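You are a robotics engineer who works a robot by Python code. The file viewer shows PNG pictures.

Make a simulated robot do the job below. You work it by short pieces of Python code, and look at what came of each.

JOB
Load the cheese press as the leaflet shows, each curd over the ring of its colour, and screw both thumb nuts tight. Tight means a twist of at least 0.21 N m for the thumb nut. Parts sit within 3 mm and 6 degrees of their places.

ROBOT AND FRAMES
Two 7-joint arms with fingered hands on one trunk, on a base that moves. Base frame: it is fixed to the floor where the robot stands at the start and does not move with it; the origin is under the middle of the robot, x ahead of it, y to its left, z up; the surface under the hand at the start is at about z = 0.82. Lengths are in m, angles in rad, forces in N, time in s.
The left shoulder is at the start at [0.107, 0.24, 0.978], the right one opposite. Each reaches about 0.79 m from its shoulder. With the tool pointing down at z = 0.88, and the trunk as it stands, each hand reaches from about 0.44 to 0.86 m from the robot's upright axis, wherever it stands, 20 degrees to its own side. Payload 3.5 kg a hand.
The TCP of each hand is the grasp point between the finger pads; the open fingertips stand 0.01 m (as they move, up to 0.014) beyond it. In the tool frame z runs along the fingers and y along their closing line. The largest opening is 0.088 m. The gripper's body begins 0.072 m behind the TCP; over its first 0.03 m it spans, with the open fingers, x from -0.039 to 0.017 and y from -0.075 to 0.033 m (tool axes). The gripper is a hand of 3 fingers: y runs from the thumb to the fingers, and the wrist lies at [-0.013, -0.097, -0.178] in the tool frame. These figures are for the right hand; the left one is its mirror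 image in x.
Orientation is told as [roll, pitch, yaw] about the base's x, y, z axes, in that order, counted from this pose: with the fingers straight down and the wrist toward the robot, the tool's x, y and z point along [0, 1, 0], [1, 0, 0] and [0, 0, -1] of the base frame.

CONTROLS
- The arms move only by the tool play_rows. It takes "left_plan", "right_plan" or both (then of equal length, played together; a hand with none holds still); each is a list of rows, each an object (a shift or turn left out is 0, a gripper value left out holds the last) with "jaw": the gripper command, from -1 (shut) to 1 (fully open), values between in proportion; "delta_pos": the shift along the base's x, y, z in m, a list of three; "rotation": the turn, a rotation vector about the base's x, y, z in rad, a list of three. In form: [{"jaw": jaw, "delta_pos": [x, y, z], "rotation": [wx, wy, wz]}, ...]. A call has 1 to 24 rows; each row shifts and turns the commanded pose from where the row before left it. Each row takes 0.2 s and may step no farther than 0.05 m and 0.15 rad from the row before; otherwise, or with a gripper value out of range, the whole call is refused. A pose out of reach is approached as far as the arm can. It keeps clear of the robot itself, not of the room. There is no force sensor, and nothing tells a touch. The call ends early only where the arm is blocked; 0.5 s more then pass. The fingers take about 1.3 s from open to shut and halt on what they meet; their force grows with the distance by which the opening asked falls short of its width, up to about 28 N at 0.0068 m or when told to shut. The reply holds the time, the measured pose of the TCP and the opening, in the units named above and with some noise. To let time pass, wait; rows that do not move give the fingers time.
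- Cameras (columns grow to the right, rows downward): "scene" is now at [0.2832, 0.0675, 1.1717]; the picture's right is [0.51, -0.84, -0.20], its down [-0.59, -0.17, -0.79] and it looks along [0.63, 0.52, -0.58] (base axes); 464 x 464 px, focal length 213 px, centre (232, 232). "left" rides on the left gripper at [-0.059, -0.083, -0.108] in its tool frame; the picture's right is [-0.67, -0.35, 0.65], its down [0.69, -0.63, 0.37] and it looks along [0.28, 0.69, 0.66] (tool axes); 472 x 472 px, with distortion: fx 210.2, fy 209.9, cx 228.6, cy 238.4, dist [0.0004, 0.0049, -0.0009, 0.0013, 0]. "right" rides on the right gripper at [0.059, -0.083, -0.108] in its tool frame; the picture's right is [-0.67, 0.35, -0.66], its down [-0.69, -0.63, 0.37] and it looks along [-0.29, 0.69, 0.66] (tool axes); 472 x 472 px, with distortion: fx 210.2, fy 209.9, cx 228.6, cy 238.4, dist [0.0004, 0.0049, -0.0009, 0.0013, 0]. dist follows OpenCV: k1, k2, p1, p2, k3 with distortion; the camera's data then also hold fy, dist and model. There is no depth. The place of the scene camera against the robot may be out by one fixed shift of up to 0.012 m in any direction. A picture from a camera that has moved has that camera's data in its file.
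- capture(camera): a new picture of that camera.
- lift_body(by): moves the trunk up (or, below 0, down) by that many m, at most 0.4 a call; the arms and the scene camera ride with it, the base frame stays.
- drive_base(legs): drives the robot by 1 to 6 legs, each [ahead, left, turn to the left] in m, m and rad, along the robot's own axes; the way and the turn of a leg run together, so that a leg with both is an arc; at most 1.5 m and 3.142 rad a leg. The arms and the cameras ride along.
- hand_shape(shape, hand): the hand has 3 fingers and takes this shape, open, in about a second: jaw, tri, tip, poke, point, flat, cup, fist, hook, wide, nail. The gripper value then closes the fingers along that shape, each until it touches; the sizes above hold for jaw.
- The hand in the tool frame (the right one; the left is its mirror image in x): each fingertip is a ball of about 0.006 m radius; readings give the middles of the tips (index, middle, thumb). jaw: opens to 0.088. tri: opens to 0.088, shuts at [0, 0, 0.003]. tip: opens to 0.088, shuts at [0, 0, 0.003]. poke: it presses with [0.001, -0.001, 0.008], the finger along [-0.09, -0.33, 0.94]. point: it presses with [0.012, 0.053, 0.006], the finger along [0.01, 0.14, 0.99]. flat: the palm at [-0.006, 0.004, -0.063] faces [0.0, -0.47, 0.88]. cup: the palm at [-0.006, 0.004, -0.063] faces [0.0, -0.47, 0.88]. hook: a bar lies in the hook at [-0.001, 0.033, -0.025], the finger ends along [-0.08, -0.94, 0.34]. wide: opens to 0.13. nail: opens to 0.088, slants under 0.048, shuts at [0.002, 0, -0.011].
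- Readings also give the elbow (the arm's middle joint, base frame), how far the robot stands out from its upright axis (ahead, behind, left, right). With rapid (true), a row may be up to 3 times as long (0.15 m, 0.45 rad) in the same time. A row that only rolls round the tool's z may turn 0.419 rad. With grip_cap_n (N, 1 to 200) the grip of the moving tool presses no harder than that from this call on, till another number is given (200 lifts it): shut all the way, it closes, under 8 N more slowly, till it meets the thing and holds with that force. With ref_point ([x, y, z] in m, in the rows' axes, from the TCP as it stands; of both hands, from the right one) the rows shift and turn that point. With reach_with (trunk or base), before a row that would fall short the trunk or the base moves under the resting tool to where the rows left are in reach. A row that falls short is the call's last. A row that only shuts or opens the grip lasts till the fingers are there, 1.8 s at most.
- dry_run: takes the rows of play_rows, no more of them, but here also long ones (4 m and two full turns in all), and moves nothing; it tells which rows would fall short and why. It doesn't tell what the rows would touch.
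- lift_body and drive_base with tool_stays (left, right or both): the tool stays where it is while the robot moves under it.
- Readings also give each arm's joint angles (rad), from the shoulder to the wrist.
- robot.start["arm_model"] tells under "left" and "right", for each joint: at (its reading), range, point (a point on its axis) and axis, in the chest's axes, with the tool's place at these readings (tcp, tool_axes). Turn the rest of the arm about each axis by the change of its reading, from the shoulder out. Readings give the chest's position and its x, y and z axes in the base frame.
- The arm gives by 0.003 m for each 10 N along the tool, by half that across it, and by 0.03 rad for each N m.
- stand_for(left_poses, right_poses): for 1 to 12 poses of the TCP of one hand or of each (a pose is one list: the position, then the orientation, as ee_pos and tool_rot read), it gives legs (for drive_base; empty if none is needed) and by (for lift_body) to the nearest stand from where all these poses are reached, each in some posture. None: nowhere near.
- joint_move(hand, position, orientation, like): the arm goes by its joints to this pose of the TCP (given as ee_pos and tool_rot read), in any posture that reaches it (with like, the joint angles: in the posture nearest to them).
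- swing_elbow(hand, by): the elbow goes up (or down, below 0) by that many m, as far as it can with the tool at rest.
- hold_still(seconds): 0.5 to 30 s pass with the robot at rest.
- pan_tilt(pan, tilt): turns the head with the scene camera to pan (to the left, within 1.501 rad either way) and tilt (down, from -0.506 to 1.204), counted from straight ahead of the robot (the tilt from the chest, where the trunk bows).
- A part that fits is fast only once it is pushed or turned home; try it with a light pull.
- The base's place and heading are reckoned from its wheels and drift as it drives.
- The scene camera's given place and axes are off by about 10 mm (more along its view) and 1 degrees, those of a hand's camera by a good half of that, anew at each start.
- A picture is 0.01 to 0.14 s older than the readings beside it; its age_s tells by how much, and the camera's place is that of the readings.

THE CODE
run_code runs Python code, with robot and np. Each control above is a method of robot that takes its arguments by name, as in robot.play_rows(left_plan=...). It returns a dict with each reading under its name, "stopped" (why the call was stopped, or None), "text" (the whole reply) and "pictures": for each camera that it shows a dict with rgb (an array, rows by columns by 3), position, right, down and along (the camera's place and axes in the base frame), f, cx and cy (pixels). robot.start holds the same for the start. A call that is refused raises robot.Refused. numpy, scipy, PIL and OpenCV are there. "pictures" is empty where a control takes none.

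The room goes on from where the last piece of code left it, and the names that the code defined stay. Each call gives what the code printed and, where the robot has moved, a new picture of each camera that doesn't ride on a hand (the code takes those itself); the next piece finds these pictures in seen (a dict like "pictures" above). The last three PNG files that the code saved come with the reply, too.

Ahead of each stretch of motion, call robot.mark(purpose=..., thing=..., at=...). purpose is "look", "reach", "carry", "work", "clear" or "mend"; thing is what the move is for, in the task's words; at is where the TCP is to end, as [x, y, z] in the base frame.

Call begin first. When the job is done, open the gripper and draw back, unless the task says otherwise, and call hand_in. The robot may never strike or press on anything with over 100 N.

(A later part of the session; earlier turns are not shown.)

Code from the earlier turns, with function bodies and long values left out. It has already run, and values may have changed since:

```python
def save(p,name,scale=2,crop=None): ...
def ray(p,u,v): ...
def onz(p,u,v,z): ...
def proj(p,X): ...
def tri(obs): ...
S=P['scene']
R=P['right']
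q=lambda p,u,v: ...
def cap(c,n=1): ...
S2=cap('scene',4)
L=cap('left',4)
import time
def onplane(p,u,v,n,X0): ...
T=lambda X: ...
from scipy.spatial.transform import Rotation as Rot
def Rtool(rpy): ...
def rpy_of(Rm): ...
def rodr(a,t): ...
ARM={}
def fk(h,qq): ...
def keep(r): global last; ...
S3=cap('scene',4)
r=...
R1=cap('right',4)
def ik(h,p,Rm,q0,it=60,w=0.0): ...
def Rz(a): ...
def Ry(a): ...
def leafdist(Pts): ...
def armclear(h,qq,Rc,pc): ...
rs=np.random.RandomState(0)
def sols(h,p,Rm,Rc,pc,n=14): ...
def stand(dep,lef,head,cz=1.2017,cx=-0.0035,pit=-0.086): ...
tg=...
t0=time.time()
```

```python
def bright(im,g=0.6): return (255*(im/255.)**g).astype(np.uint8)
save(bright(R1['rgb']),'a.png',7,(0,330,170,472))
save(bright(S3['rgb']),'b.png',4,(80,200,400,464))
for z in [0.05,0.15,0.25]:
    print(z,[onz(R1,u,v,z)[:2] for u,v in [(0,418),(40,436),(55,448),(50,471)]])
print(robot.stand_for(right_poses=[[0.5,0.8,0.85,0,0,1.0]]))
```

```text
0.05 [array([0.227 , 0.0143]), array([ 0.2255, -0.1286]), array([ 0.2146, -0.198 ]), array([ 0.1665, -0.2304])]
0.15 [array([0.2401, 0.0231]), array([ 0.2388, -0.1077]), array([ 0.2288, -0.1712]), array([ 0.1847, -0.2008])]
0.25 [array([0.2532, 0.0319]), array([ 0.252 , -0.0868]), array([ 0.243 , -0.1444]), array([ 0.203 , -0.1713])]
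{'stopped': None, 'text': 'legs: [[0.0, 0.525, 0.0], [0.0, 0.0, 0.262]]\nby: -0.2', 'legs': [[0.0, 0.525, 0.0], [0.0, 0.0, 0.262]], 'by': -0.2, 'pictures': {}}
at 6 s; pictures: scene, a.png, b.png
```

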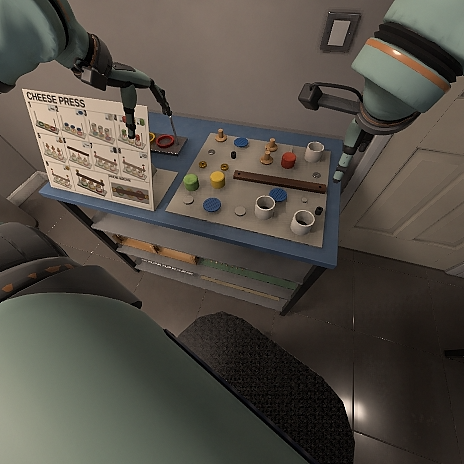

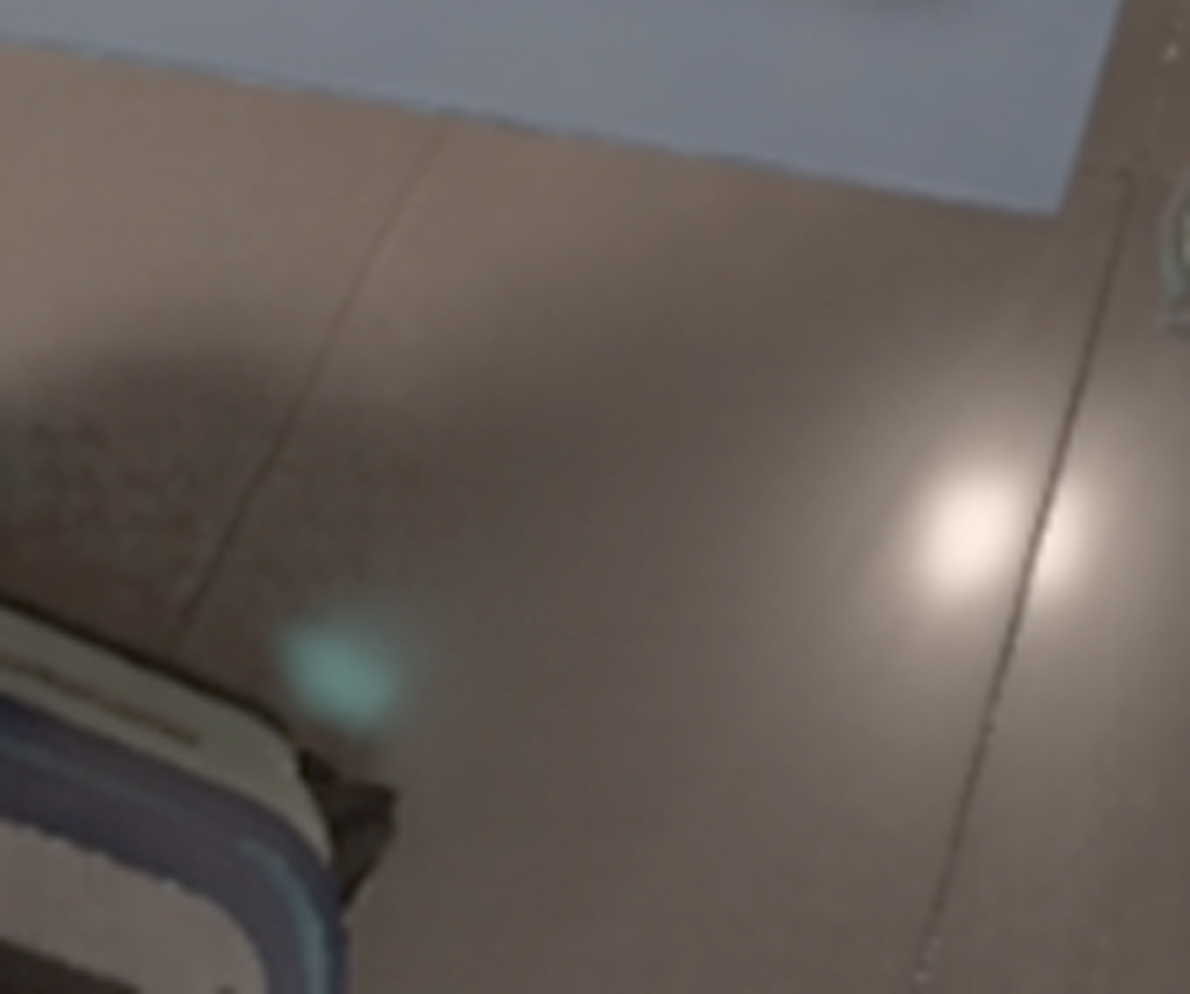

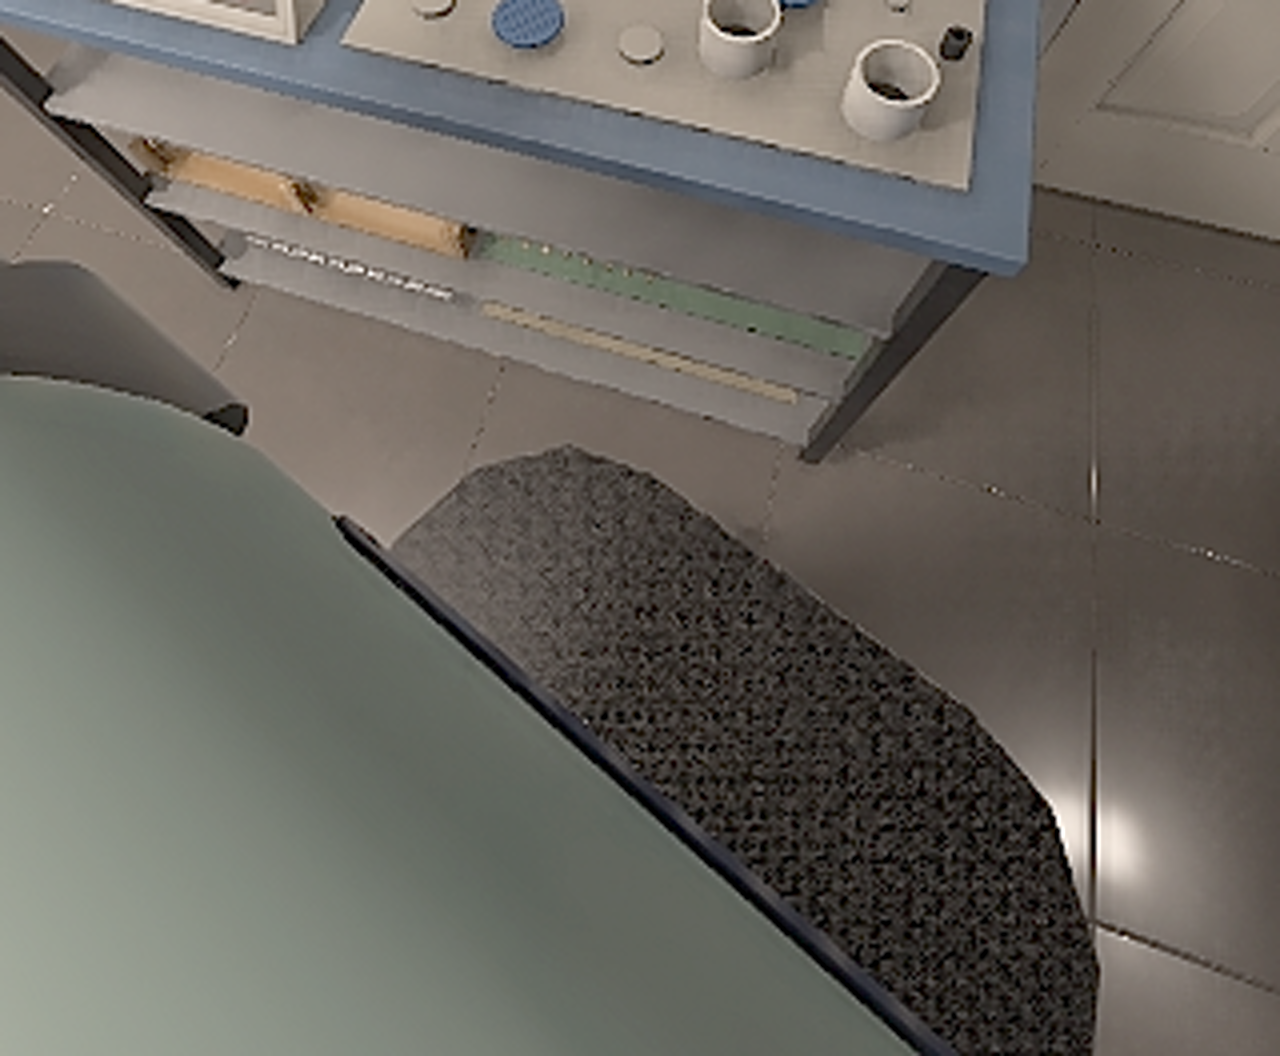

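```python
tg=dict(green=([.35,.853,.845],[45]),yel=([.35,.765,.845],[45]),red=([.35,.676,.845],[15]),red150=([.35,.676,.845],[155]),rodL20=([.35,.913,.96],[20]),rodL120=([.35,.913,.96],[120]),rodL160=([.35,.913,.96],[160]),rodR0=([.35,.617,.96],[0]),rodR150=([.35,.617,.96],[170]),m3=([.415,.1,.86],[-30,0]),m2=([.09,.108,.86],[-30,0]),sp2=([.165,.06,.83],[-30,0]),f1=([.464,.479,.85],[0,15]),mat1=([.116,.405,.83],[0,30]),gc=([.186,.504,.845],[30,70]))
t0=time.time()
for st in [(-0.255,0.52,np.radians(90),1.30,-0.03,0),(-0.255,0.52,np.radians(90),1.25,-0.02,0.04),(-0.275,0.52,np.radians(80),1.30,-0.03,0)]:
    Rc,pc=stand(*st); print(np.round(st,2),Rc@[0.036,-0.238,0.02]+pc)
    for n,(p,ys) in tg.items():
        so=sum([sols('right',np.array(p),Rtool([0,0,np.radians(y)]),Rc,pc,n=30//len(ys)) for y in ys],[])
        so.sort(key=lambda s:-min(s[0]*8,s[1]))
        o=[]
        for sg in [1,-1]:
            ss=[s for s in so if s[3][5]*sg>0]
            if ss: o+=[np.round(ss[0][0],3),np.round(ss[0][1],2),ss[0][2].round(2),ss[0][3].round(1),'|']
        print('  ',n,len(so),*o)
print(time.time()-t0)
```

```text
[-0.26  0.52  1.57  1.3  -0.03  0.  ] [-0.017  0.526  1.32 ]
   green 21 -0.046 0.26 [0.01 0.73 1.07] [0.7 0.1 1.7 1.5 2.6 1.2 2. ] | 0.051 0.82 [0.28 0.61 1.26] [ 0.5  1.5 -1.5  1.5  0.5 -0.6  2.2] |
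   yel 19 0.053 0.1 [0.28 0.61 1.3 ] [ 0.8  1.6 -2.1  1.6  2.8  0.6 -0.6] | 0.055 0.48 [0.29 0.57 1.28] [ 0.3  1.6 -1.4  1.7  0.1 -0.6  2.5] |
   red 23 -0.012 0.04 [0.09 0.41 1.04] [-0.5  0.3  0.6  1.8  2.8  1.3 -2.7] | 0.032 0.12 [0.29 0.54 1.29] [ 0.1  1.6 -1.3  1.8  0.5 -1.   2.9] |
   red150 29 0.114 0.94 [0.28 0.57 1.25] [ 0.3  1.5 -1.5  1.  -0.3  1.3  0.2] | 0.047 0.54 [0.24 0.48 1.14] [-0.3  1.   0.2  0.9  2.3 -1.7 -1.5] |
   rodL20 28 0.024 0.2 [0.28 0.62 1.28] [ 0.6  1.5 -1.1  1.5 -2.7  1.2 -1.7] | 0.024 0.96 [0.28 0.6  1.25] [ 0.3  1.4 -0.7  1.5  1.1 -1.4  2. ] |
   rodL120 28 0.126 0.97 [0.27 0.64 1.29] [ 0.8  1.5 -1.5  1.  -0.5  0.9  1.3] | 0.069 0.64 [0.26 0.59 1.2 ] [ 0.2  1.2 -0.2  1.   2.2 -1.3 -0.8] |
   rodL160 0
   rodR0 14 -0.02 0.02 [0.07 0.4  1.04] [-0.5  0.2  0.9  2.2  2.6  1.9 -3. ] | 0.027 0.28 [0.18 0.33 1.17] [-0.9  0.8  0.5  2.2  0.9 -1.7  2. ] |
   rodR150 22 0.158 0.71 [0.28 0.53 1.36] [-0.4  1.9 -0.9  1.3 -0.5  1.4  0.1] | 0.111 0.33 [0.24 0.41 1.18] [-0.6  1.   0.6  1.3  2.5 -2.2 -1.3] |
   m3 9 0.157 0.46 [0.12 0.33 1.11] [-0.6  0.5  2.1  0.7  0.7 -0.9 -0. ] |
   m2 10 0.146 0.5 [0.18 0.34 1.15] [-0.7  0.9 -2.   1.6  2.2  1.8  0.6] | 0.214 0.02 [-0.09  0.37  1.05] [-0.5 -0.3  2.5  1.3  1.6 -1.7 -0.8] |
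   sp2 11 0.17 0.36 [0.17 0.32 1.17] [-0.8  0.9 -1.8  1.2  2.2  1.3  0.8] | 0.225 0.29 [-0.05  0.29  1.1 ] [-0.8 -0.1  1.9  0.9  1.7 -1.2 -1. ] |
   f1 25 0.157 0.02 [0.22 0.33 1.24] [-1.1  1.   0.2  1.4 -2.8  0.4 -1.7] | 0.09 0.68 [0.09 0.4  1.04] [-0.4  0.3  1.2  1.5  0.6 -1.2  0.7] |
   mat1 5 0.087 0.12 [0.21 0.33 1.22] [-1.   1.  -0.9  2.2 -0.  -1.8 -2.9] |
   gc 10 0.068 0.44 [0.29 0.51 1.26] [-0.1  1.5 -1.9  2.1  1.6  1.5 -0.8] | 0.031 0.2 [0.28 0.5  1.24] [-0.1  1.5 -1.8  2.2 -0.  -1.7 -2.8] |
[-0.26  0.52  1.57  1.25 -0.02  0.04] [-0.017   0.5368  1.2685]
   green 21 0.049 0.06 [0.28 0.53 1.17] [-0.2  1.4 -0.3  1.6 -2.8  0.9 -2. ] | 0.053 0.77 [0.28 0.62 1.26] [ 0.7  1.6 -1.7  1.6  0.5 -0.6  2.2] |
   yel 19 -0.037 0.02 [0.09 0.83 1.17] [1.3 0.5 2.5 1.8 2.4 1.3 0.9] | 0.055 0.7 [0.29 0.51 1.25] [-0.4  1.6 -0.5  1.8  0.4 -0.6  2.1] |
   red 16 -0.014 0.02 [0.07 0.43 0.98] [-0.4  0.2  0.8  2.   2.8  1.5 -3. ] | -0.002 0.54 [0.1 0.4 1. ] [-0.5  0.3  0.7  2.   0.6 -1.5  1.2] |
   red150 27 0.103 0.82 [0.29 0.58 1.25] [ 0.4  1.7 -1.7  1.2 -0.2  1.2  0.1] | 0.045 0.48 [0.25 0.46 1.12] [-0.4  1.   0.4  1.2  2.4 -1.8 -1.4] |
   rodL20 26 0.024 0.37 [0.27 0.63 1.3 ] [ 1.1  1.7 -1.7  1.7 -2.5  1.1 -1.6] | 0.024 0.86 [0.28 0.6  1.24] [ 0.3  1.5 -0.6  1.6  1.2 -1.4  2.1] |
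   rodL120 21 0.127 0.84 [0.28 0.63 1.29] [ 1.   1.7 -1.7  1.2 -0.4  0.9  1.3] | 0.068 0.41 [0.28 0.59 1.2 ] [ 0.2  1.4 -0.3  1.1  2.4 -1.2 -0.8] |
   rodL160 26 0.074 0.45 [0.25 0.7  1.22] [ 0.9  1.3 -1.4  0.5 -1.1  1.8  0.5] | 0.052 0.34 [0.2  0.76 1.2 ] [ 1.2  0.9  2.2  0.5 -0.3 -2.3 -1.6] |
   rodR0 22 0.003 0.05 [0.14 0.35 1.06] [-0.7  0.5  0.8  2.3  2.8  2.  -2.7] | 0.033 0.24 [0.24 0.45 1.38] [ 1.1  2.3 -2.1  2.3  0.8 -1.   2.7] |
   rodR150 24 0.158 0.54 [0.27 0.54 1.35] [ 0.3  2.  -1.6  1.4 -0.5  1.4 -0. ] | 0.158 0.21 [0.26 0.59 1.36] [-0.9  2.1 -0.6  1.4 -2.4 -1.5 -2.5] |
   m3 16 0.151 0.29 [0.17 0.31 1.15] [-0.8  0.9 -2.1  0.3  1.9  1.1  1.4] | 0.145 0.48 [0.11 0.32 1.06] [-0.7  0.4  2.   0.9  0.8 -1.1  0.1] |
   m2 8 0.105 0.28 [0.18 0.37 1.08] [-0.5  0.8 -2.3  1.7  2.1  2.   0.6] | 0.126 0.44 [0.19 0.34 1.13] [-0.7  0.9 -2.   1.7  0.1 -1.9 -1.4] |
   sp2 12 0.19 0.27 [-0.04  0.31  1.04] [-0.7 -0.1  2.3  1.  -2.5  1.5  1.5] | 0.146 0.29 [0.19 0.32 1.15] [-0.9  0.9 -1.8  1.3 -0.3 -1.4 -1.5] |
   f1 22 0.141 0.06 [0.18 0.31 1.18] [-1.1  0.8  0.5  1.6 -2.8  0.8 -2.1] | 0.096 0.69 [0.09 0.39 1.  ] [-0.5  0.3  1.3  1.6  0.7 -1.3  0.7] |
   mat1 7 0.087 0.02 [0.21 0.32 1.21] [-1.1  1.1 -0.8  2.3  2.   1.8 -0.9] | 0.092 0.27 [0.26 0.42 1.17] [-0.6  1.3 -1.6  2.2 -0.2 -2.  -2.7] |
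   gc 10 0.068 0.29 [0.29 0.49 1.27] [-0.6  1.7 -1.4  2.2  1.6  1.4 -0.8] | 0.068 0.07 [-0.08  0.28  1.09] [-1.1 -0.2  0.8  2.2  1.5 -1.1 -0.6] |
[-0.28  0.52  1.4   1.3  -0.03  0.  ] [-0.0396  0.4846  1.32  ]
   green 20 0.034 0.18 [0.24 0.55 1.19] [ 0.5  1.2 -1.   1.2 -2.7  0.7 -2. ] | 0.04 1.02 [0.25 0.58 1.23] [ 0.7  1.3 -1.5  1.2  0.7 -0.5  1.8] |
   yel 17 -0.041 0.09 [0.01 0.61 1.03] [0.4 0.  1.3 1.5 2.8 1.3 2.1] | 0.032 1.04 [0.24 0.46 1.19] [-0.   1.2 -0.6  1.5  0.7 -0.7  1.4] |
   red 19 -0.048 0.3 [-0.02  0.66  1.05] [ 0.6 -0.1  1.7  1.7  2.5  1.1  2.3] | 0.027 0.31 [0.27 0.51 1.28] [ 0.6  1.5 -1.7  1.7  0.6 -0.9  2.7] |
   red150 28 0.076 0.63 [0.25 0.55 1.21] [ 0.6  1.3 -1.7  0.7 -0.5  1.5  0.2] | 0.029 0.48 [0.23 0.51 1.15] [ 0.2  1.  -0.2  0.6  2.4 -1.8 -1.6] |
   rodL20 25 0.024 0.32 [0.24 0.62 1.28] [ 1.   1.3 -1.5  1.3 -2.5  1.1 -1.8] | 0.024 1.22 [0.23 0.59 1.19] [ 0.5  1.1 -0.6  1.3  1.  -1.5  1.8] |
   rodL120 22 0.11 0.49 [0.22 0.65 1.26] [ 1.1  1.1 -1.9  0.5 -0.4  1.2  1.2] | 0.063 0.48 [0.22 0.63 1.21] [ 0.7  1.  -0.6  0.5  2.3 -1.4 -1. ] |
   rodL160 0
   rodR0 23 0.033 0.05 [0.25 0.45 1.38] [-0.   1.9 -1.   2.1 -2.8  1.1 -1. ] | 0.033 0.44 [0.22 0.34 1.24] [-0.7  1.3  0.2  2.   1.  -1.6  2.2] |
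   rodR150 24 0.157 1.02 [0.26 0.44 1.28] [-0.1  1.5 -0.5  1.1 -1.3  1.7  0.3] | 0.105 0.33 [0.23 0.42 1.18] [-0.2  1.1  0.3  1.1  2.5 -2.3 -1.3] |
   m3 24 0.219 0.3 [0.15 0.27 1.19] [-0.8  1.  -0.7  0.3  0.6  0.7  1.5] | 0.219 0.45 [0.08 0.27 1.12] [-0.7  0.5  1.4  0.8  0.9 -0.8  0.4] |
   m2 18 0.196 0.56 [0.18 0.3  1.19] [-0.6  1.1 -1.9  1.7  2.1  1.7  0.4] | 0.213 0.42 [0.18 0.28 1.21] [-0.7  1.2 -1.7  1.7 -0.1 -1.6 -1.8] |
   sp2 16 0.255 0.07 [0.11 0.22 1.23] [-1.1  1.  -1.1  1.1  1.6  1.2  0.3] | 0.214 0.42 [0.17 0.28 1.21] [-0.7  1.1 -1.7  1.4 -0.3 -1.2 -1.8] |
   f1 18 0.158 0.14 [0.22 0.32 1.24] [-0.8  1.3 -0.1  1.3 -2.7  0.4 -1.8] | 0.097 0.79 [0.09 0.4  1.04] [-0.2  0.4  1.2  1.4  0.7 -1.2  0.2] |
   mat1 4 0.087 0.28 [0.23 0.38 1.2 ] [-0.3  1.3 -1.5  2.2  2.2  1.9 -0.7] | 0.027 0.16 [0.23 0.52 1.16] [ 0.4  1.1 -2.4  2.2  0.6 -2.1 -2. ] |
   gc 22 0.068 0.12 [-0.01  0.21  1.15] [-1.   0.4  0.4  2.  -2.3  0.7  2.4] | 0.068 0.31 [-0.1   0.3   1.06] [-0.8 -0.1  0.8  2.1  1.3 -1.3 -0.6] |
29.03897786140442
at 6 s; pictures: none, as the robot has not moved
```

```python
lib=r'''
import numpy as np, cv2
from scipy.spatial.transform import Rotation as Rot
from scipy.ndimage import map_coordinates, gaussian_filter
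from PIL import Image
TH0=np.radians(19.5); A0=np.array([0.444,-0.0265,0.])
def Rz(a): return np.array([[np.cos(a),-np.sin(a),0],[np.sin(a),np.cos(a),0],[0,0,1]])
V={}; PRI={}; IM={}; OBJ={}; PTS=[]; MEAS={}
def par(n,v,s=0.05,force=False):
    if n not in V or force: V[n]=float(v); PRI[n]=(float(v),s)
    return n
def vec(n,k,V_=None): 
    V_=V_ or V
    return np.array([V_[f'{n}{i}'] for i in range(k)])
def b2w(X,st,V_=None):
    s=vec(f'st{st}_',3,V_); return (np.asarray(X)-A0)@Rz(s[2]-TH0).T+[s[0],s[1],0]
def w2b(X,st):
    s=vec(f'st{st}_',3); return (np.asarray(X)-[s[0],s[1],0])@Rz(s[2]-TH0)+A0
def Rb2w(st,V_=None): return Rz((V_ or V)[f'st{st}_2']-TH0)
def addim(name,p,cam,st,objs,**kw):
    for i in range(6):
        par(f'{cam}_m{i}',0,([.008,.008,.012] if cam=='scene' else [.005]*3)[i] if i<3 else (0.015 if cam=='scene' else 0.009))
        par(f'i{name}_{i}',0,0.0003 if i<3 else 0.0008)
    for i in range(3): par(f'st{st}_{i}',0,1e-5 if st==0 else 0.05); par(f'shift{i}',0,0.006)
    M=np.array([p['right'],p['down'],p['along']]).T; U,_,Vt=np.linalg.svd(M)
    IM[name]=dict(p=p,cam=cam,st=st,objs=list(objs),R=U@Vt,**kw)
def camnames(name):
    I=IM[name]; c=I['cam']
    return [f'{c}_m{i}' for i in range(6)]+[f'i{name}_{i}' for i in range(6)]+[f"st{I['st']}_{i}" for i in range(3)]+([f'shift{i}' for i in range(3)] if c=='scene' else [])
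def campose(name,V_=None):
    V_=V_ or V
    I=IM[name]; m=vec(I['cam']+'_m',6,V_)+vec(f'i{name}_',6,V_)
    o=np.array(I['p']['position'])+I['R']@m[:3]
    if I['cam']=='scene': o=o+vec('shift',3,V_)
    return b2w(o,I['st'],V_), Rb2w(I['st'],V_)@I['R']@Rot.from_rotvec(m[3:]).as_matrix()
def pj(name,X,pose=None):
    o,R=pose or campose(name); p=IM[name]['p']; Y=(np.atleast_2d(X)-o)@R
    z=np.maximum(Y[:,2],1e-3); x=Y[:,0]/z; y=Y[:,1]/z
    if 'dist' in p:
        k1,k2,p1,p2,k3=p['dist']; r2=x*x+y*y; q=1+k1*r2+k2*r2**2
        x,y=x*q+2*p1*x*y+p2*(r2+2*x*x), y*q+p1*(r2+2*y*y)+2*p2*x*y
    return np.stack([p['cx']+p['f']*x,p['cy']+p.get('fy',p['f'])*y],-1)
def wray(name,u,v):
    o,R=campose(name); p=IM[name]['p']
    if 'dist' in p:
        K=np.array([[p['f'],0,p['cx']],[0,p['fy'],p['cy']],[0,0,1]])
        x,y=cv2.undistortPoints(np.array([[[u,v]]],float),K,np.array(p['dist'],float))[0,0]
    else: x,y=(u-p['cx'])/p['f'],(v-p['cy'])/p['f']
    d=R@[x,y,1]; return o,d/np.linalg.norm(d)
def wz(name,u,v,z):
    o,d=wray(name,u,v); return o+d*(z-o[2])/d[2]
# a measurement block: X = sum_k V[names[k]]*Bk  (Bk: n x 3), normal n, point m, weight
def solve(ims=None,free=None,it=5,c=0.5,quiet=False):
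    ims=ims or list(IM)
    blocks={n:[b for b in MEAS.get(n,[])]+[b for b in PTS if b['im']==n] for n in ims}
    names=[]
    for n in ims:
        if blocks[n]: names+=camnames(n)
        for b in blocks[n]: names+=b['names']
    names=[n for n in dict.fromkeys(names) if free is None or free(n)]; ix={n:i for i,n in enumerate(names)}; N=len(names)
    for k in range(it):
        Hs=np.diag([1/PRI[n][1]**2 for n in names]); g=np.array([(V[n]-PRI[n][0])/PRI[n][1]**2 for n in names]); st={}
        for n in ims:
            bl=blocks[n]
            if not bl: continue
            X=np.vstack([sum(V[a]*B for a,B in zip(b['names'],b['B']))+b.get('C',0) for b in bl]); Nn=np.vstack([b['n'] for b in bl]); M=np.vstack([b['m'] for b in bl]); sg=np.concatenate([np.full(len(b['n']),b['s']) for b in bl]); cc=np.concatenate([np.full(len(b['n']),b.get('c',c)) for b in bl])
            pose=campose(n); u0=pj(n,X,pose); r=((u0-M)*Nn).sum(1)
            JX=np.stack([((pj(n,X+1e-6*e,pose)-u0)*Nn).sum(1)/1e-6 for e in np.eye(3)],1)
            J=np.zeros((len(r),N))
            for a in camnames(n):
                if a in ix:
                    V[a]+=1e-6; J[:,ix[a]]=((pj(n,X)-u0)*Nn).sum(1)/1e-6; V[a]-=1e-6
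            i0=0
            for b in bl:
                k_=len(b['n'])
                for a,B in zip(b['names'],b['B']):
                    if a in ix: J[i0:i0+k_,ix[a]]+=(JX[i0:i0+k_]*B).sum(1)
                b['r']=r[i0:i0+k_]; i0+=k_
            w=1/(1+(r/cc)**2)/sg**2; use=np.where(np.abs(J).sum(0)>0)[0]; Ju=J[:,use]
            Hs[np.ix_(use,use)]+=Ju.T@(w[:,None]*Ju); g[use]+=Ju.T@(w*r); st[n]=(len(r),round(float(np.median(np.abs(r))),2))
        dx=-np.linalg.solve(Hs,g)
        for a,d_ in zip(names,dx): V[a]+=d_
    global SD
    SD=dict(zip(names,np.sqrt(np.diag(np.linalg.inv(Hs)))))
    if not quiet: print(st)
    return SD
def addpt(im,names,uv,s=1.0):
    PTS.append(dict(im=im,names=list(names),B=[np.tile(e,(2,1)) for e in np.eye(3)],n=np.eye(2),m=np.tile(uv,(2,1)).astype(float),s=s,c=3*s))
def cyl(x,y,r,z0,z1,ri=None,edges='tsb'): return dict(x=x,y=y,r=r,z0=z0,z1=z1,ri=ri,edges=edges)
def blocked(o,X,prims):
    D=X-o; Ln=np.linalg.norm(D,axis=1); out=np.zeros(len(X),bool); tm=1-0.0012/Ln
    for c in prims:
        cx,cy,r,z0,z1=[V[c[k]] for k in ['x','y','r','z0','z1']]; r-=1e-4; z1-=5e-5
        ox,oy=o[0]-cx,o[1]-cy; a=D[:,0]**2+D[:,1]**2+1e-12; b=D[:,0]*ox+D[:,1]*oy
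        def iv(r):
            ds=b*b-a*(ox*ox+oy*oy-r*r); s=np.sqrt(np.maximum(ds,0)); return np.where(ds>0,(-b-s)/a,9),np.where(ds>0,(-b+s)/a,-9)
        t0,t1=iv(r); ta=(z1-o[2])/D[:,2]; tb=(z0-o[2])/D[:,2]
        lo=np.maximum(np.maximum(t0,np.minimum(ta,tb)),0); hi=np.minimum(np.minimum(t1,np.maximum(ta,tb)),tm); hit=hi>lo
        if c['ri']:
            i0,i1=iv(V[c['ri']]+1e-4); hit&=~((i0<=lo)&(i1>=hi))
        out|=hit
    return out
def leafblock(o,X):
    a=np.array([0.03,0,0.82]); v=np.array([0.16,0,0.275]); n=np.array([-v[2],0,v[0]])
    D=X-o; t=((a-o)@n)/(D@n); Q=o+t[:,None]*D; s=(Q-a)@v/(v@v)
    return (t>0)&(t<1)&(s>0)&(s<1.02)&(Q[:,1]>0.55)&(Q[:,1]<1.01)
def samples(name,objs=None,step=1.5):
    I=IM[name]; pose=campose(name); o=pose[0]; prims=[c for k in I['objs'] for c in OBJ[k] if 'r' in c]; out=[]
    ex,ey,ez=np.eye(3); Hh,Ww=I['p']['rgb'].shape[:2]
    for k in objs or I['objs']:
        for c in OBJ[k]:
            cand=[]
            if 'line' in c:
                (n0,n1)=c['line']; P0=np.array([V[a] for a in n0]); P1=np.array([V[a] for a in n1])
                t=np.linspace(0.04,0.96,c.get('n',40))[:,None]
                cand.append(('l',list(n0)+list(n1),[(1-t)*e for e in np.eye(3)]+[t*e for e in np.eye(3)],np.tile(P1-P0,(len(t),1))))
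            else:
                cx,cy,r,z0,z1=[V[c[a]] for a in ['x','y','r','z0','z1']]
                dist=(np.array([cx,cy,z1])-o)@pose[1][:,2]
                if dist<0.03: continue
                a0=np.arctan2(o[1]-cy,o[0]-cx); hd=np.hypot(o[1]-cy,o[0]-cx); al=np.arccos(min(1,r/hd))
                def circ(kind,rn,zn,a_,b_):
                    n=max(6,int((b_-a_)*V[rn]*210/dist/step)); an=a_+(np.arange(n)+.5)/n*(b_-a_); one=np.ones((n,1))
                    cand.append((kind,[c['x'],c['y'],rn,zn],[one*ex,one*ey,np.c_[np.cos(an),np.sin(an),0*an],one*ez],np.c_[-np.sin(an),np.cos(an),0*an]))
                e=c['edges']
                if 't' in e: circ('t',c['r'],c['z1'],a0+al+0.15,a0+2*np.pi-al-0.15)
                if 'f' in e and al>0.3: circ('f',c['r'],c['z1'],a0-al+0.2,a0+al-0.2)
                if 'b' in e and al>0.3: circ('b',c['r'],c['z0'],a0-al+0.15,a0+al-0.15)
                if 'i' in e: circ('i',c['ri'],c['z1'],0,2*np.pi)
                if 's' in e and al>0.3 and z1-z0>0.006:
                    for an in [a0-al,a0+al]:
                        L_=np.linalg.norm(np.diff(pj(name,[[cx,cy,z0],[cx,cy,z1]],pose),axis=0)); n=int(min(L_,200)/step*0.7)
                        if n<2: continue
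                        t=np.linspace(0.15,0.85,n)[:,None]; one=np.ones((n,1))
                        cand.append(('s',[c['x'],c['y'],c['r'],c['z0'],c['z1']],[one*ex,one*ey,one*[np.cos(an),np.sin(an),0],(1-t)*ez,t*ez],one*ez))
            for kind,names,B,Tn in cand:
                X=sum(V[a]*b for a,b in zip(names,B)); u=pj(name,X,pose); du=pj(name,X+1e-4*Tn/np.linalg.norm(Tn,axis=1)[:,None],pose)-u
                nn=np.c_[du[:,1],-du[:,0]]; nn/=np.linalg.norm(nn,axis=1)[:,None]+1e-12
                ok=(u[:,0]>5)&(u[:,1]>5)&(u[:,0]<Ww-6)&(u[:,1]<Hh-6)&((X-o)@pose[1][:,2]>0.03)
                if not ok.any(): continue
                ok&=~blocked(o,X,prims)&~leafblock(o,X)
                if I.get('mask') is not None:
                    ui=np.clip(u.round().astype(int),0,Ww-1); ok&=~I['mask'][ui[:,1],ui[:,0]]
                if ok.sum()>=2: out.append(dict(obj=k,kind=kind,names=names,B=[b[ok] for b in B],n=nn[ok],u=u[ok],w=c.get('w',1)))
    return out
GAM=1.0
def measure(name,w=2.5,objs=None,thr=5):
    I=IM[name]; im=255*(I['p']['rgb'].astype(float)/255)**GAM; im=gaussian_filter(im,(0.5,0.5,0)); out=[]
    s=np.arange(-w-1,w+1.01,0.25)
    for b in samples(name,objs):
        tn=np.c_[-b['n'][:,1],b['n'][:,0]]; pr=0
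        for dt in [-0.6,0,0.6]:
            Q=b['u'][:,None]+s[None,:,None]*b['n'][:,None]+dt*tn[:,None]
            pr=pr+np.stack([map_coordinates(im[...,c],[Q[...,1],Q[...,0]],order=1,mode='nearest') for c in range(3)],-1)/3
        g=np.linalg.norm(pr[:,4:]-pr[:,:-4],axis=2); g=gaussian_filter(g,(0,1.0),mode='nearest'); ss=s[2:-2]
        pk=np.zeros_like(g); pk[:,1:-1]=(g[:,1:-1]>=g[:,:-2])&(g[:,1:-1]>g[:,2:])
        sc=g*pk*np.exp(-0.5*(ss/(0.7*w))**2); j=np.clip(sc.argmax(1),1,len(ss)-2); a=np.arange(len(j))
        ok=(sc.max(1)>0)&(g[a,j]>thr); y0,y1,y2=g[a,j-1],g[a,j],g[a,j+1]
        off=ss[j]+0.25*np.clip(0.5*(y0-y2)/(y0-2*y1+y2-1e-9),-1,1)
        if ok.sum()<2: continue
        out.append(dict(obj=b['obj'],kind=b['kind'],names=b['names'],B=[x[ok] for x in b['B']],n=b['n'][ok],m=(b['u']+off[:,None]*b['n'])[ok],s=max(0.4,0.15*np.sqrt(ok.sum()))/b['w']))
    MEAS[name]=[b for b in MEAS.get(name,[]) if objs is not None and b['obj'] not in objs]+out
def show(name,fn,scale=3,crop=None,meas=True,extra=None,g=0.75):
    im=IM[name]['p']['rgb']; crop=crop or (0,0,im.shape[1],im.shape[0]); im=(255*(im[crop[1]:crop[3],crop[0]:crop[2]]/255.)**g).astype(np.uint8)
    im=cv2.resize(im,None,fx=scale,fy=scale,interpolation=cv2.INTER_CUBIC)
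    f=lambda u: tuple(int(x) for x in np.round((np.array(u)-crop[:2]+.5)*scale-.5))
    for b in samples(name):
        for u in b['u']: cv2.circle(im,f(u),1,(0,255,255),-1)
    if meas:
        for b in MEAS.get(name,[]):
            for u in b['m']: cv2.circle(im,f(u),1,(255,0,255),-1)
    if extra is not None:
        for u in pj(name,np.array(extra)): cv2.circle(im,f(u),2,(0,255,0),-1)
    Image.fromarray(im).save(fn)
'''
open('lib.py','w').write(lib); exec(lib)
for n,p,c in [('S',S,'scene'),('S2',S2,'scene'),('S3',S3,'scene'),('L',L,'left'),('R',R,'right')]: addim(n,p,c,0,[])
par('zb',0.822,0.004); par('zt',0.82,0.004)
ty=dict(mat=.83,mould=.875,curd=.857,fol=.86,sp=.842,wa=.826,nut=.84,bar=.836,ring=.84,rod=.965)
for k,z in ty.items(): par(k+'_z1',z,0.03)
cS=lambda u,v:((u+.5)/6-.5+120,(v+.5)/6-.5+180)
cL=lambda u,v:((u+.5)/6-.5+205,(v+.5)/6-.5+75)
c2=lambda u,v:((u+.5)/7-.5+255,(v+.5)/7-.5+185)
cq=lambda u,v:(u/2.5-.3,v/2.5-.3)
obs=dict(
 mat1=('mat',dict(S=cS(300,690),L=cL(898,1127),S2=c2(606,930),S3=cq(530,511))),
 mat2=('mat',dict(S=cS(910,508),L=cL(935,490),S3=cq(695,485),R=cq(212,535))),
 mat3=('mat',dict(S=cS(590,180),L=cL(210,797),S2=c2(1088,326),S3=cq(602,355),R=cq(92,174))),
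 m1=('mould',dict(S=cS(780,604),L=cL(1128,530),S3=cq(662,505),R=cq(91,581))),
 m2=('mould',dict(S=cS(1208,712),S3=cq(760,546),R=cq(294,703))),
 m3=('mould',dict(S=cS(1148,102),L=cL(505,222),S3=cq(788,366),R=cq(437,390))),
 cg=('curd',dict(S=cS(136,487),L=cL(490,1273),S2=c2(404,603),S3=cq(475,447))),
 cy=('curd',dict(S=cS(366,433),L=cL(547,1000),S2=c2(722,617),S3=cq(543,441))),
 cr=('curd',dict(S=cS(955,203),L=cL(524,404),S3=cq(722,393),R=cq(325,377))),
 f1=('fol',dict(S=cS(437,126),S2=c2(826,219),S3=cq(551,326))),
 f2=('fol',dict(S=cS(779,204),L=cL(418,570),S3=cq(668,383),R=cq(226,311))),
 f3=('fol',dict(S=cS(811,119),L=cL(302,542),S3=cq(681,350),R=cq(273,267))),
 sp1=('sp',dict(S=cS(528,252),L=cL(302,855),S2=c2(972,417),S3=cq(584,382))),
 sp2=('sp',dict(S=cS(1343,585),L=cL(1283,97),S3=cq(798,523),R=cq(380,650))),
 w1=('wa',dict(S=cS(372,280),L=cL(203,1044),S2=c2(703,407),S3=cq(528,380))),
 w2=('wa',dict(S=cS(1219,305),L=cL(760,237),S3=cq(791,438),R=cq(412,492))),
 n1=('nut',dict(S=cS(284,364),L=cL(310,1133),S2=c2(578,492))),
 n2=('nut',dict(S=cS(451,355),L=cL(409,945),S2=c2(836,539))),
 h1=('bar',dict(S=cS(563,393),L=cL(543,827),S2=c2(1041,638),S3=cq(598,435),R=cq(1,341))),
 h2=('bar',dict(S=cS(1281,388),L=cL(938,165),S3=cq(801,466),R=cq(410,549))),
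 rr=('ring',dict(S=cq(320,557),S2=c2(284,307),S3=cq(413,350))),
 ry=('ring',dict(S=cq(269,557),S2=c2(152,290))),
 rodR=('rod',dict(S=cq(311,467),S2=c2(327,68))))
for k,(t,o) in obs.items():
    n0=list(o)[0]; X=wz(n0,*o[n0],V[t+'_z1']); par(k+'_x',X[0],.1); par(k+'_y',X[1],.1)
    for n,uv in o.items(): addpt(n,[k+'_x',k+'_y',t+'_z1'],uv,0.6)
cor=dict(tFR=('zt',dict(S=cq(1062,998),S3=cq(842,659),R=cq(378,899))),tFL=('zt',dict(S2=cq(438,665),S3=cq(97,478))),tBR=('zt',dict(S=cq(862,473),L=cq(697,248),R=cq(521,400))),
 bFL=('zb',dict(S=cq(252,788),S3=cq(415,526),L=cq(851,897),S2=c2(85,872))),bFR=('zb',dict(S=cq(935,885),S3=cq(805,615),R=cq(345,822))),bBL=('zb',dict(S=cS(386,167),S2=c2(718,260),S3=cq(527,333))),bBR=('zb',dict(S=cS(1277,132),S3=cq(826,378),R=cq(483,425))),
 lTR=('lz',dict(S=cq(163,431),S2=cq(669,451),S3=cq(369,265))),lTL=('lz',dict(S2=cq(474,465),S3=cq(55,223))),lBR=('lz0',dict(S3=cq(385,526),S2=cq(636,763),S=cq(205,795),L=cq(833,962))))
par('lz',1.085); par('lz0',0.822)
for k,(t,o) in cor.items():
    n0=list(o)[0]; X=wz(n0,*o[n0],V[t]); par(k+'_x',X[0],.1); par(k+'_y',X[1],.1)
    for n,uv in o.items(): addpt(n,[k+'_x',k+'_y',t],uv,0.8)
sd=solve(it=10)
for k in list(obs)+list(cor): print(k,round(V[k+'_x'],4),round(V[k+'_y'],4),round(sd[k+'_x'],4))
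print({k:round(V[k],4) for k in V if k.endswith('z1') or k in('zb','zt','lz','lz0')})
for c in ['scene','left','right']: print(c,vec(c+'_m',6))
print(vec('shift',3))
```

```text
{'S': (62, 0.16), 'S2': (38, 0.18), 'S3': (56, 0.21), 'L': (42, 0.15), 'R': (32, 0.23)}
mat1 0.1066 0.3775 0.0035
mat2 0.2011 0.1813 0.0038
mat3 0.4395 0.369 0.0052
m1 0.1263 0.2128 0.0035
m2 0.0982 0.0954 0.0035
m3 0.4276 0.0888 0.0052
cg 0.1748 0.4752 0.0037
cy 0.2085 0.3905 0.0038
cr 0.3657 0.1726 0.0047
f1 0.4628 0.4601 0.0059
f2 0.3687 0.251 0.0047
f3 0.4468 0.2472 0.0053
sp1 0.361 0.3772 0.005
sp2 0.1683 0.0491 0.0038
w1 0.3675 0.47 0.0051
w2 0.3361 0.0652 0.0048
n1 0.2817 0.4739 0.0044
n2 0.2879 0.3914 0.0044
h1 0.2652 0.3289 0.0041
h2 0.2705 0.0508 0.0043
rr 0.376 0.6731 0.0086
ry 0.3771 0.7615 0.0095
rodR 0.3909 0.6304 0.0171
tFR 0.0063 -0.0165 0.0035
tFL 0.0227 1.0173 0.0046
tBR 0.5851 -0.0258 0.0075
bFL 0.0556 0.523 0.0035
bFR 0.0491 0.0272 0.0035
bBL 0.4933 0.5187 0.0067
bBR 0.487 0.0202 0.0063
lTR 0.194 0.558 0.0049
lTL 0.1987 0.9757 0.0057
lBR 0.0456 0.5615 0.0035
{'zb': np.float64(0.8258), 'zt': np.float64(0.8179), 'mat_z1': np.float64(0.8424), 'mould_z1': np.float64(0.8773), 'curd_z1': np.float64(0.867), 'fol_z1': np.float64(0.8668), 'sp_z1': np.float64(0.8482), 'wa_z1': np.float64(0.8308), 'nut_z1': np.float64(0.8432), 'bar_z1': np.float64(0.8404), 'ring_z1': np.float64(0.8445), 'rod_z1': np.float64(0.9662), 'lz': np.float64(1.0839), 'lz0': np.float64(0.826)}
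scene [ 0.0157  0.0029  0.0003  0.0096  0.004  -0.0259]
left [ 0.0023  0.      0.0053 -0.0043 -0.0004  0.0005]
right [ 0.0008  0.001   0.0033  0.0013 -0.0075  0.0047]
[-0.007   0.005   0.0041]
at 6 s; pictures: none, as the robot has not moved
```

```python
def leg_to(r,tw,hw,st):
    x,y,h=r['robot x, y, heading']; Xb=w2b(np.array([tw[0],tw[1],0]),st); hb=hw+TH0-V[f'st{st}_2']
    th=hb-h; dv=Rz(-h-th/2)@(Xb-[x,y,0]); s=np.sinc(th/2/np.pi)
    return [float(dv[0]/s),float(dv[1]/s),float(th)]
robot.mark(purpose='reach',thing='stand beside the table, right arm toward the press',at=list(w2b(np.array([0.11,0.38,1.0]),0)))
r=keep(robot.lift_body(by=0.08)); print(r['chest position'],r['chest axes'],r['right_ee_pos'])
r=keep(robot.pan_tilt(pan=1.4,tilt=0.55))
lg=leg_to(r,(-0.39,0.30),np.radians(30),0); print(lg)
r=keep(robot.drive_base(legs=[lg])); print(r['text'])
print(b2w(np.r_[r['robot x, y, heading'][:2],0],0))
save(cap('left'),'left.png',2)
```

```text
[-0.0191, 0.0012, 1.2833] [[0.9996, -0.0001, -0.0278], [0.0, 1.0, -0.0019], [0.0278, 0.0019, 0.9996]] [0.4645, 0.0585, 1.2025]
[0.031892408111430716, 0.12891276569085647, 0.8649379793450606]
time_s: 12.3
left_ee_pos: [-0.1106, 0.6842, 1.2072]
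left_tool_rot: [0.002, 0.0, 0.838]
left_finger_gap: 0.0875
left_shape: jaw
left_fingertips: [[-0.0054, 0.0496, 0.0019], [0.008, 0.0504, 0.0035], [0.0002, -0.0502, 0.001]]
left_joint angles: [-0.456, 1.573, 0.801, 2.126, 1.932, -1.494, 0.899]
left_elbow: [-0.4322, 0.4898, 1.306]
right_ee_pos: [0.2415, 0.5136, 1.2034]
right_tool_rot: [0.002, 0.001, 0.841]
right_finger_gap: 0.0876
right_shape: jaw
right_fingertips: [[0.0055, 0.0493, 0.002], [-0.0089, 0.0497, 0.0031], [-0.0005, -0.0496, 0.0008]]
right_joint angles: [2.201, 0.513, -1.785, 1.681, -2.009, 1.318, -1.841]
right_elbow: [0.3267, 0.2017, 1.4815]
trunk travel left (down, up): [-0.358, 0.097]
robot x, y, heading: [-0.026, 0.1303, 0.843]
stands out: [0.527, 0.257, 0.607, 0.298]
chest position: [-0.0385, 0.1166, 1.283]
chest axes: [[0.6664, 0.7451, -0.0279], [-0.7454, 0.6667, -0.0009], [0.0179, 0.0214, 0.9996]]
head pan, tilt: [1.398, 0.55]
[-0.3907  0.3047  0.    ]
at 12 s; pictures: scene, left.png
```

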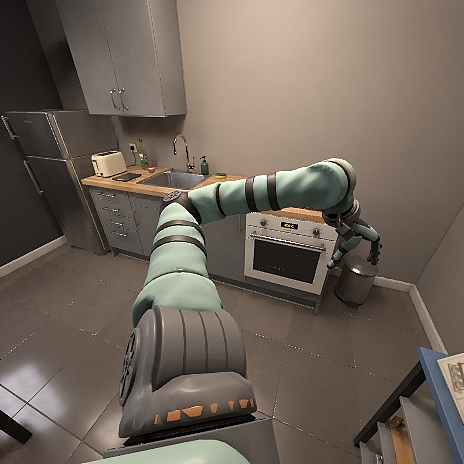

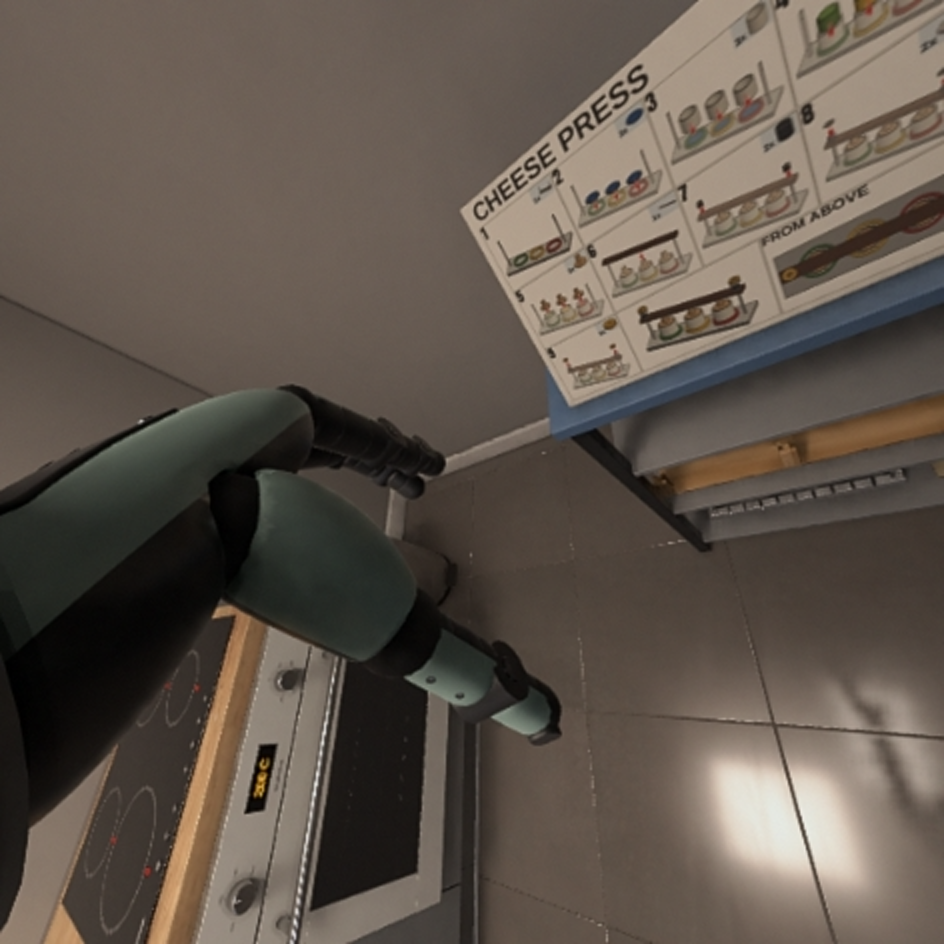

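```python
L2=cap('left',6); R2=cap('right',4); S4=cap('scene',1)
print(b2w(onz(S4,30,440,0),0), b2w(onz(S4,315,312,0),0))
# rectify leaflet
addim('L2',L2,'left',1,[])
def rect(name,y0,y1,s0,s1,px):
    ys=np.arange(y1,y0,-px); ss=np.arange(s1,s0,-px/0.297)
    Y,Ss=np.meshgrid(ys,ss); X=np.stack([0.048+Ss*0.148,Y,0.826+Ss*0.258],-1)
    u=pj(name,X.reshape(-1,3)).reshape(*Y.shape,2).astype(np.float32)
    return cv2.remap(IM[name]['p']['rgb'],u[...,0],u[...,1],cv2.INTER_LANCZOS4)
im=rect('L2',0.55,1.02,-0.05,1.05,0.0003).astype(float)
im=im+1.0*(im-cv2.GaussianBlur(im,(0,0),6))
Image.fromarray(np.clip(im*1.4,0,255).astype(np.uint8)).save('a.png')
save(R2,'right.png',2.5)
```

```text
[-1.5945  0.4153 -0.    ] [-0.1817  1.7029  0.    ]
at 12 s; pictures: a.png, right.png
```

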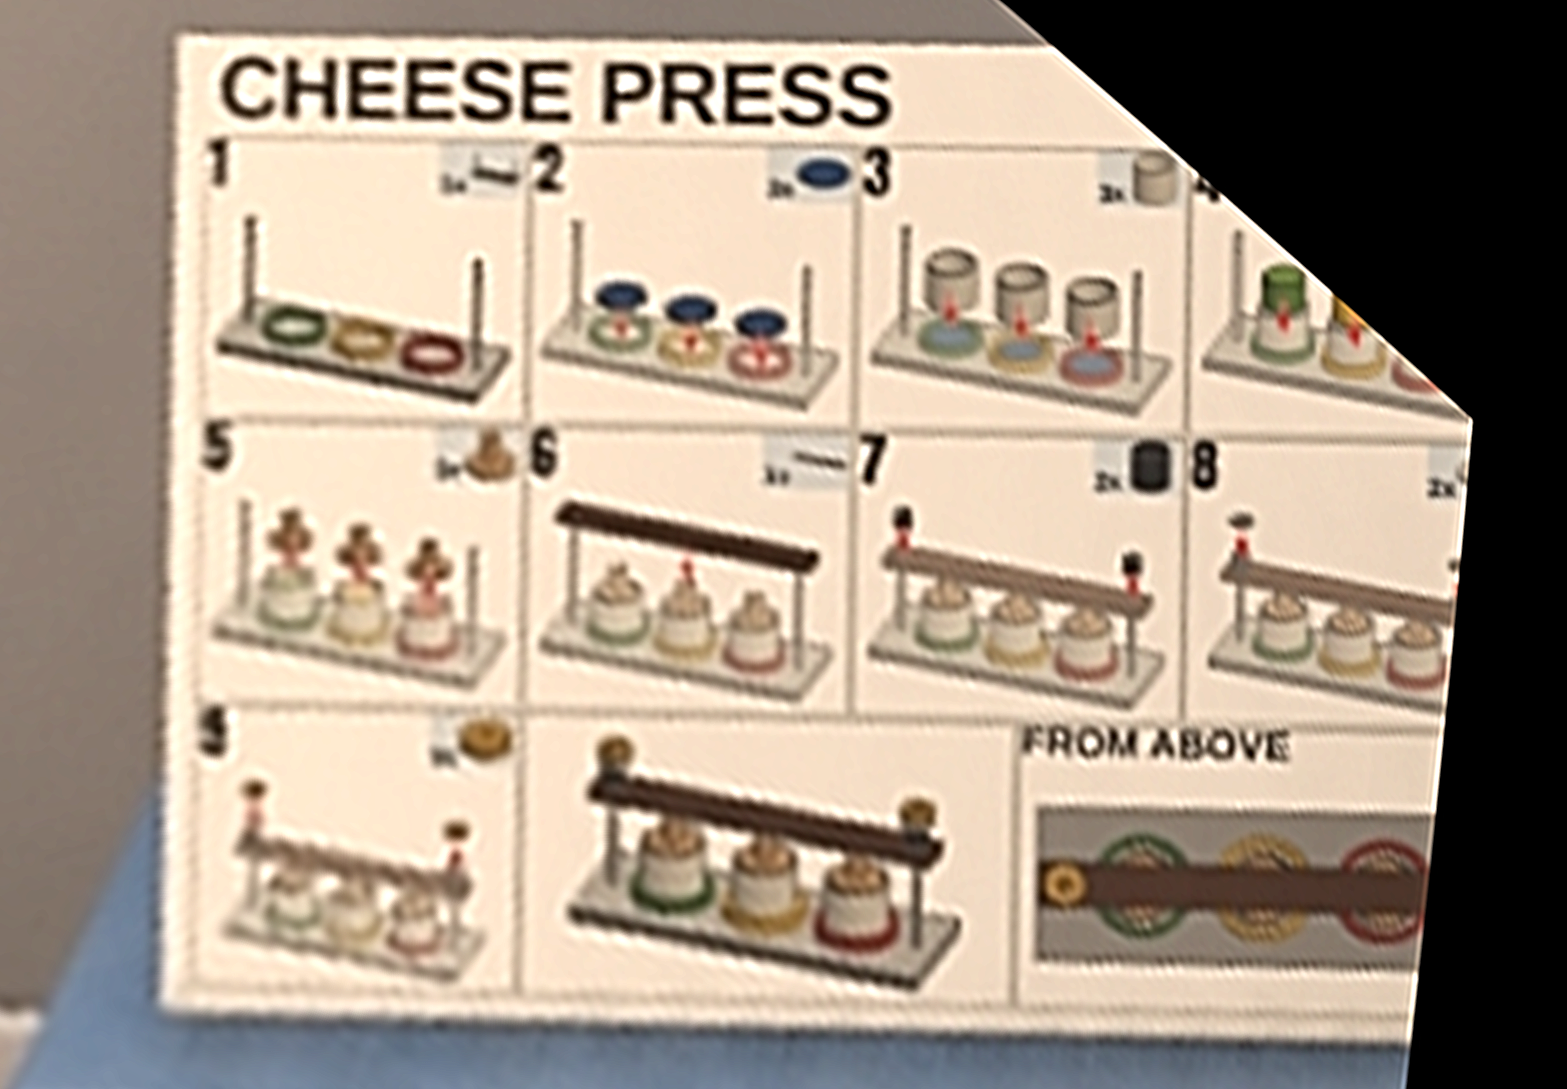

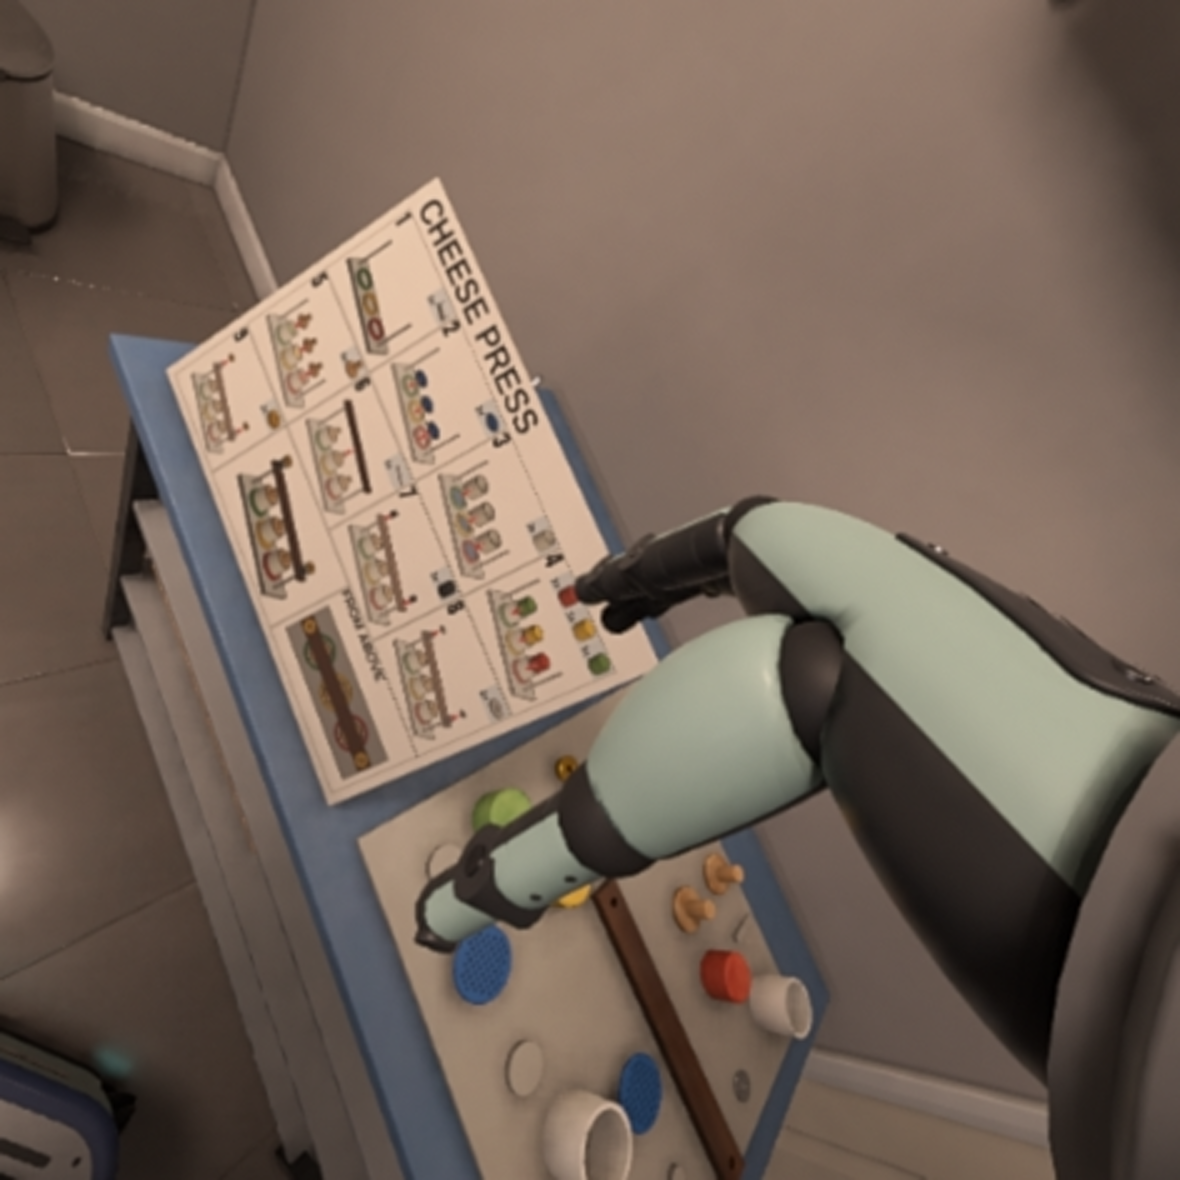

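```python
addim('R2',R2,'right',1,[])
lg=leg_to(last,(-0.345,0.51),np.radians(88),0); print(lg)
r=keep(robot.pan_tilt(pan=-1.35,tilt=0.85))
r=keep(robot.drive_base(legs=[lg])); print(r['text'])
print(b2w(np.r_[r['robot x, y, heading'][:2],0],0))
R3=cap('right',4); S5=cap('scene',4); save(R3,'right.png',2.5); save(S5,'scene.png',2.5)
```

```text
[0.20793686062903513, 0.07180328121847336, 1.0332289455017716]
time_s: 18.3
left_ee_pos: [-0.5649, 0.5618, 1.2071]
left_tool_rot: [0.0, 0.001, 1.849]
left_finger_gap: 0.0875
left_shape: jaw
left_fingertips: [[-0.0054, 0.0496, 0.0019], [0.008, 0.0504, 0.0035], [0.0002, -0.0502, 0.001]]
left_joint angles: [-0.456, 1.571, 0.801, 2.126, 1.932, -1.494, 0.899]
left_elbow: [-0.571, 0.1912, 1.306]
right_ee_pos: [-0.2327, 0.769, 1.2033]
right_tool_rot: [0.002, 0.0, 1.847]
right_finger_gap: 0.0876
right_shape: jaw
right_fingertips: [[0.0055, 0.0493, 0.002], [-0.0089, 0.0497, 0.0031], [-0.0005, -0.0496, 0.0008]]
right_joint angles: [2.203, 0.513, -1.785, 1.682, -2.009, 1.319, -1.841]
right_elbow: [0.0795, 0.6703, 1.4819]
trunk travel left (down, up): [-0.358, 0.097]
robot x, y, heading: [-0.0562, 0.3409, 1.848]
stands out: [0.527, 0.251, 0.608, 0.297]
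chest position: [-0.0476, 0.3201, 1.2841]
chest axes: [[-0.2725, 0.9618, -0.0276], [-0.9621, -0.2726, -0.0014], [-0.0088, 0.0262, 0.9996]]
head pan, tilt: [-1.347, 0.852]
[-0.3489  0.5133  0.    ]
at 18 s; pictures: scene, right.png, scene.png
```

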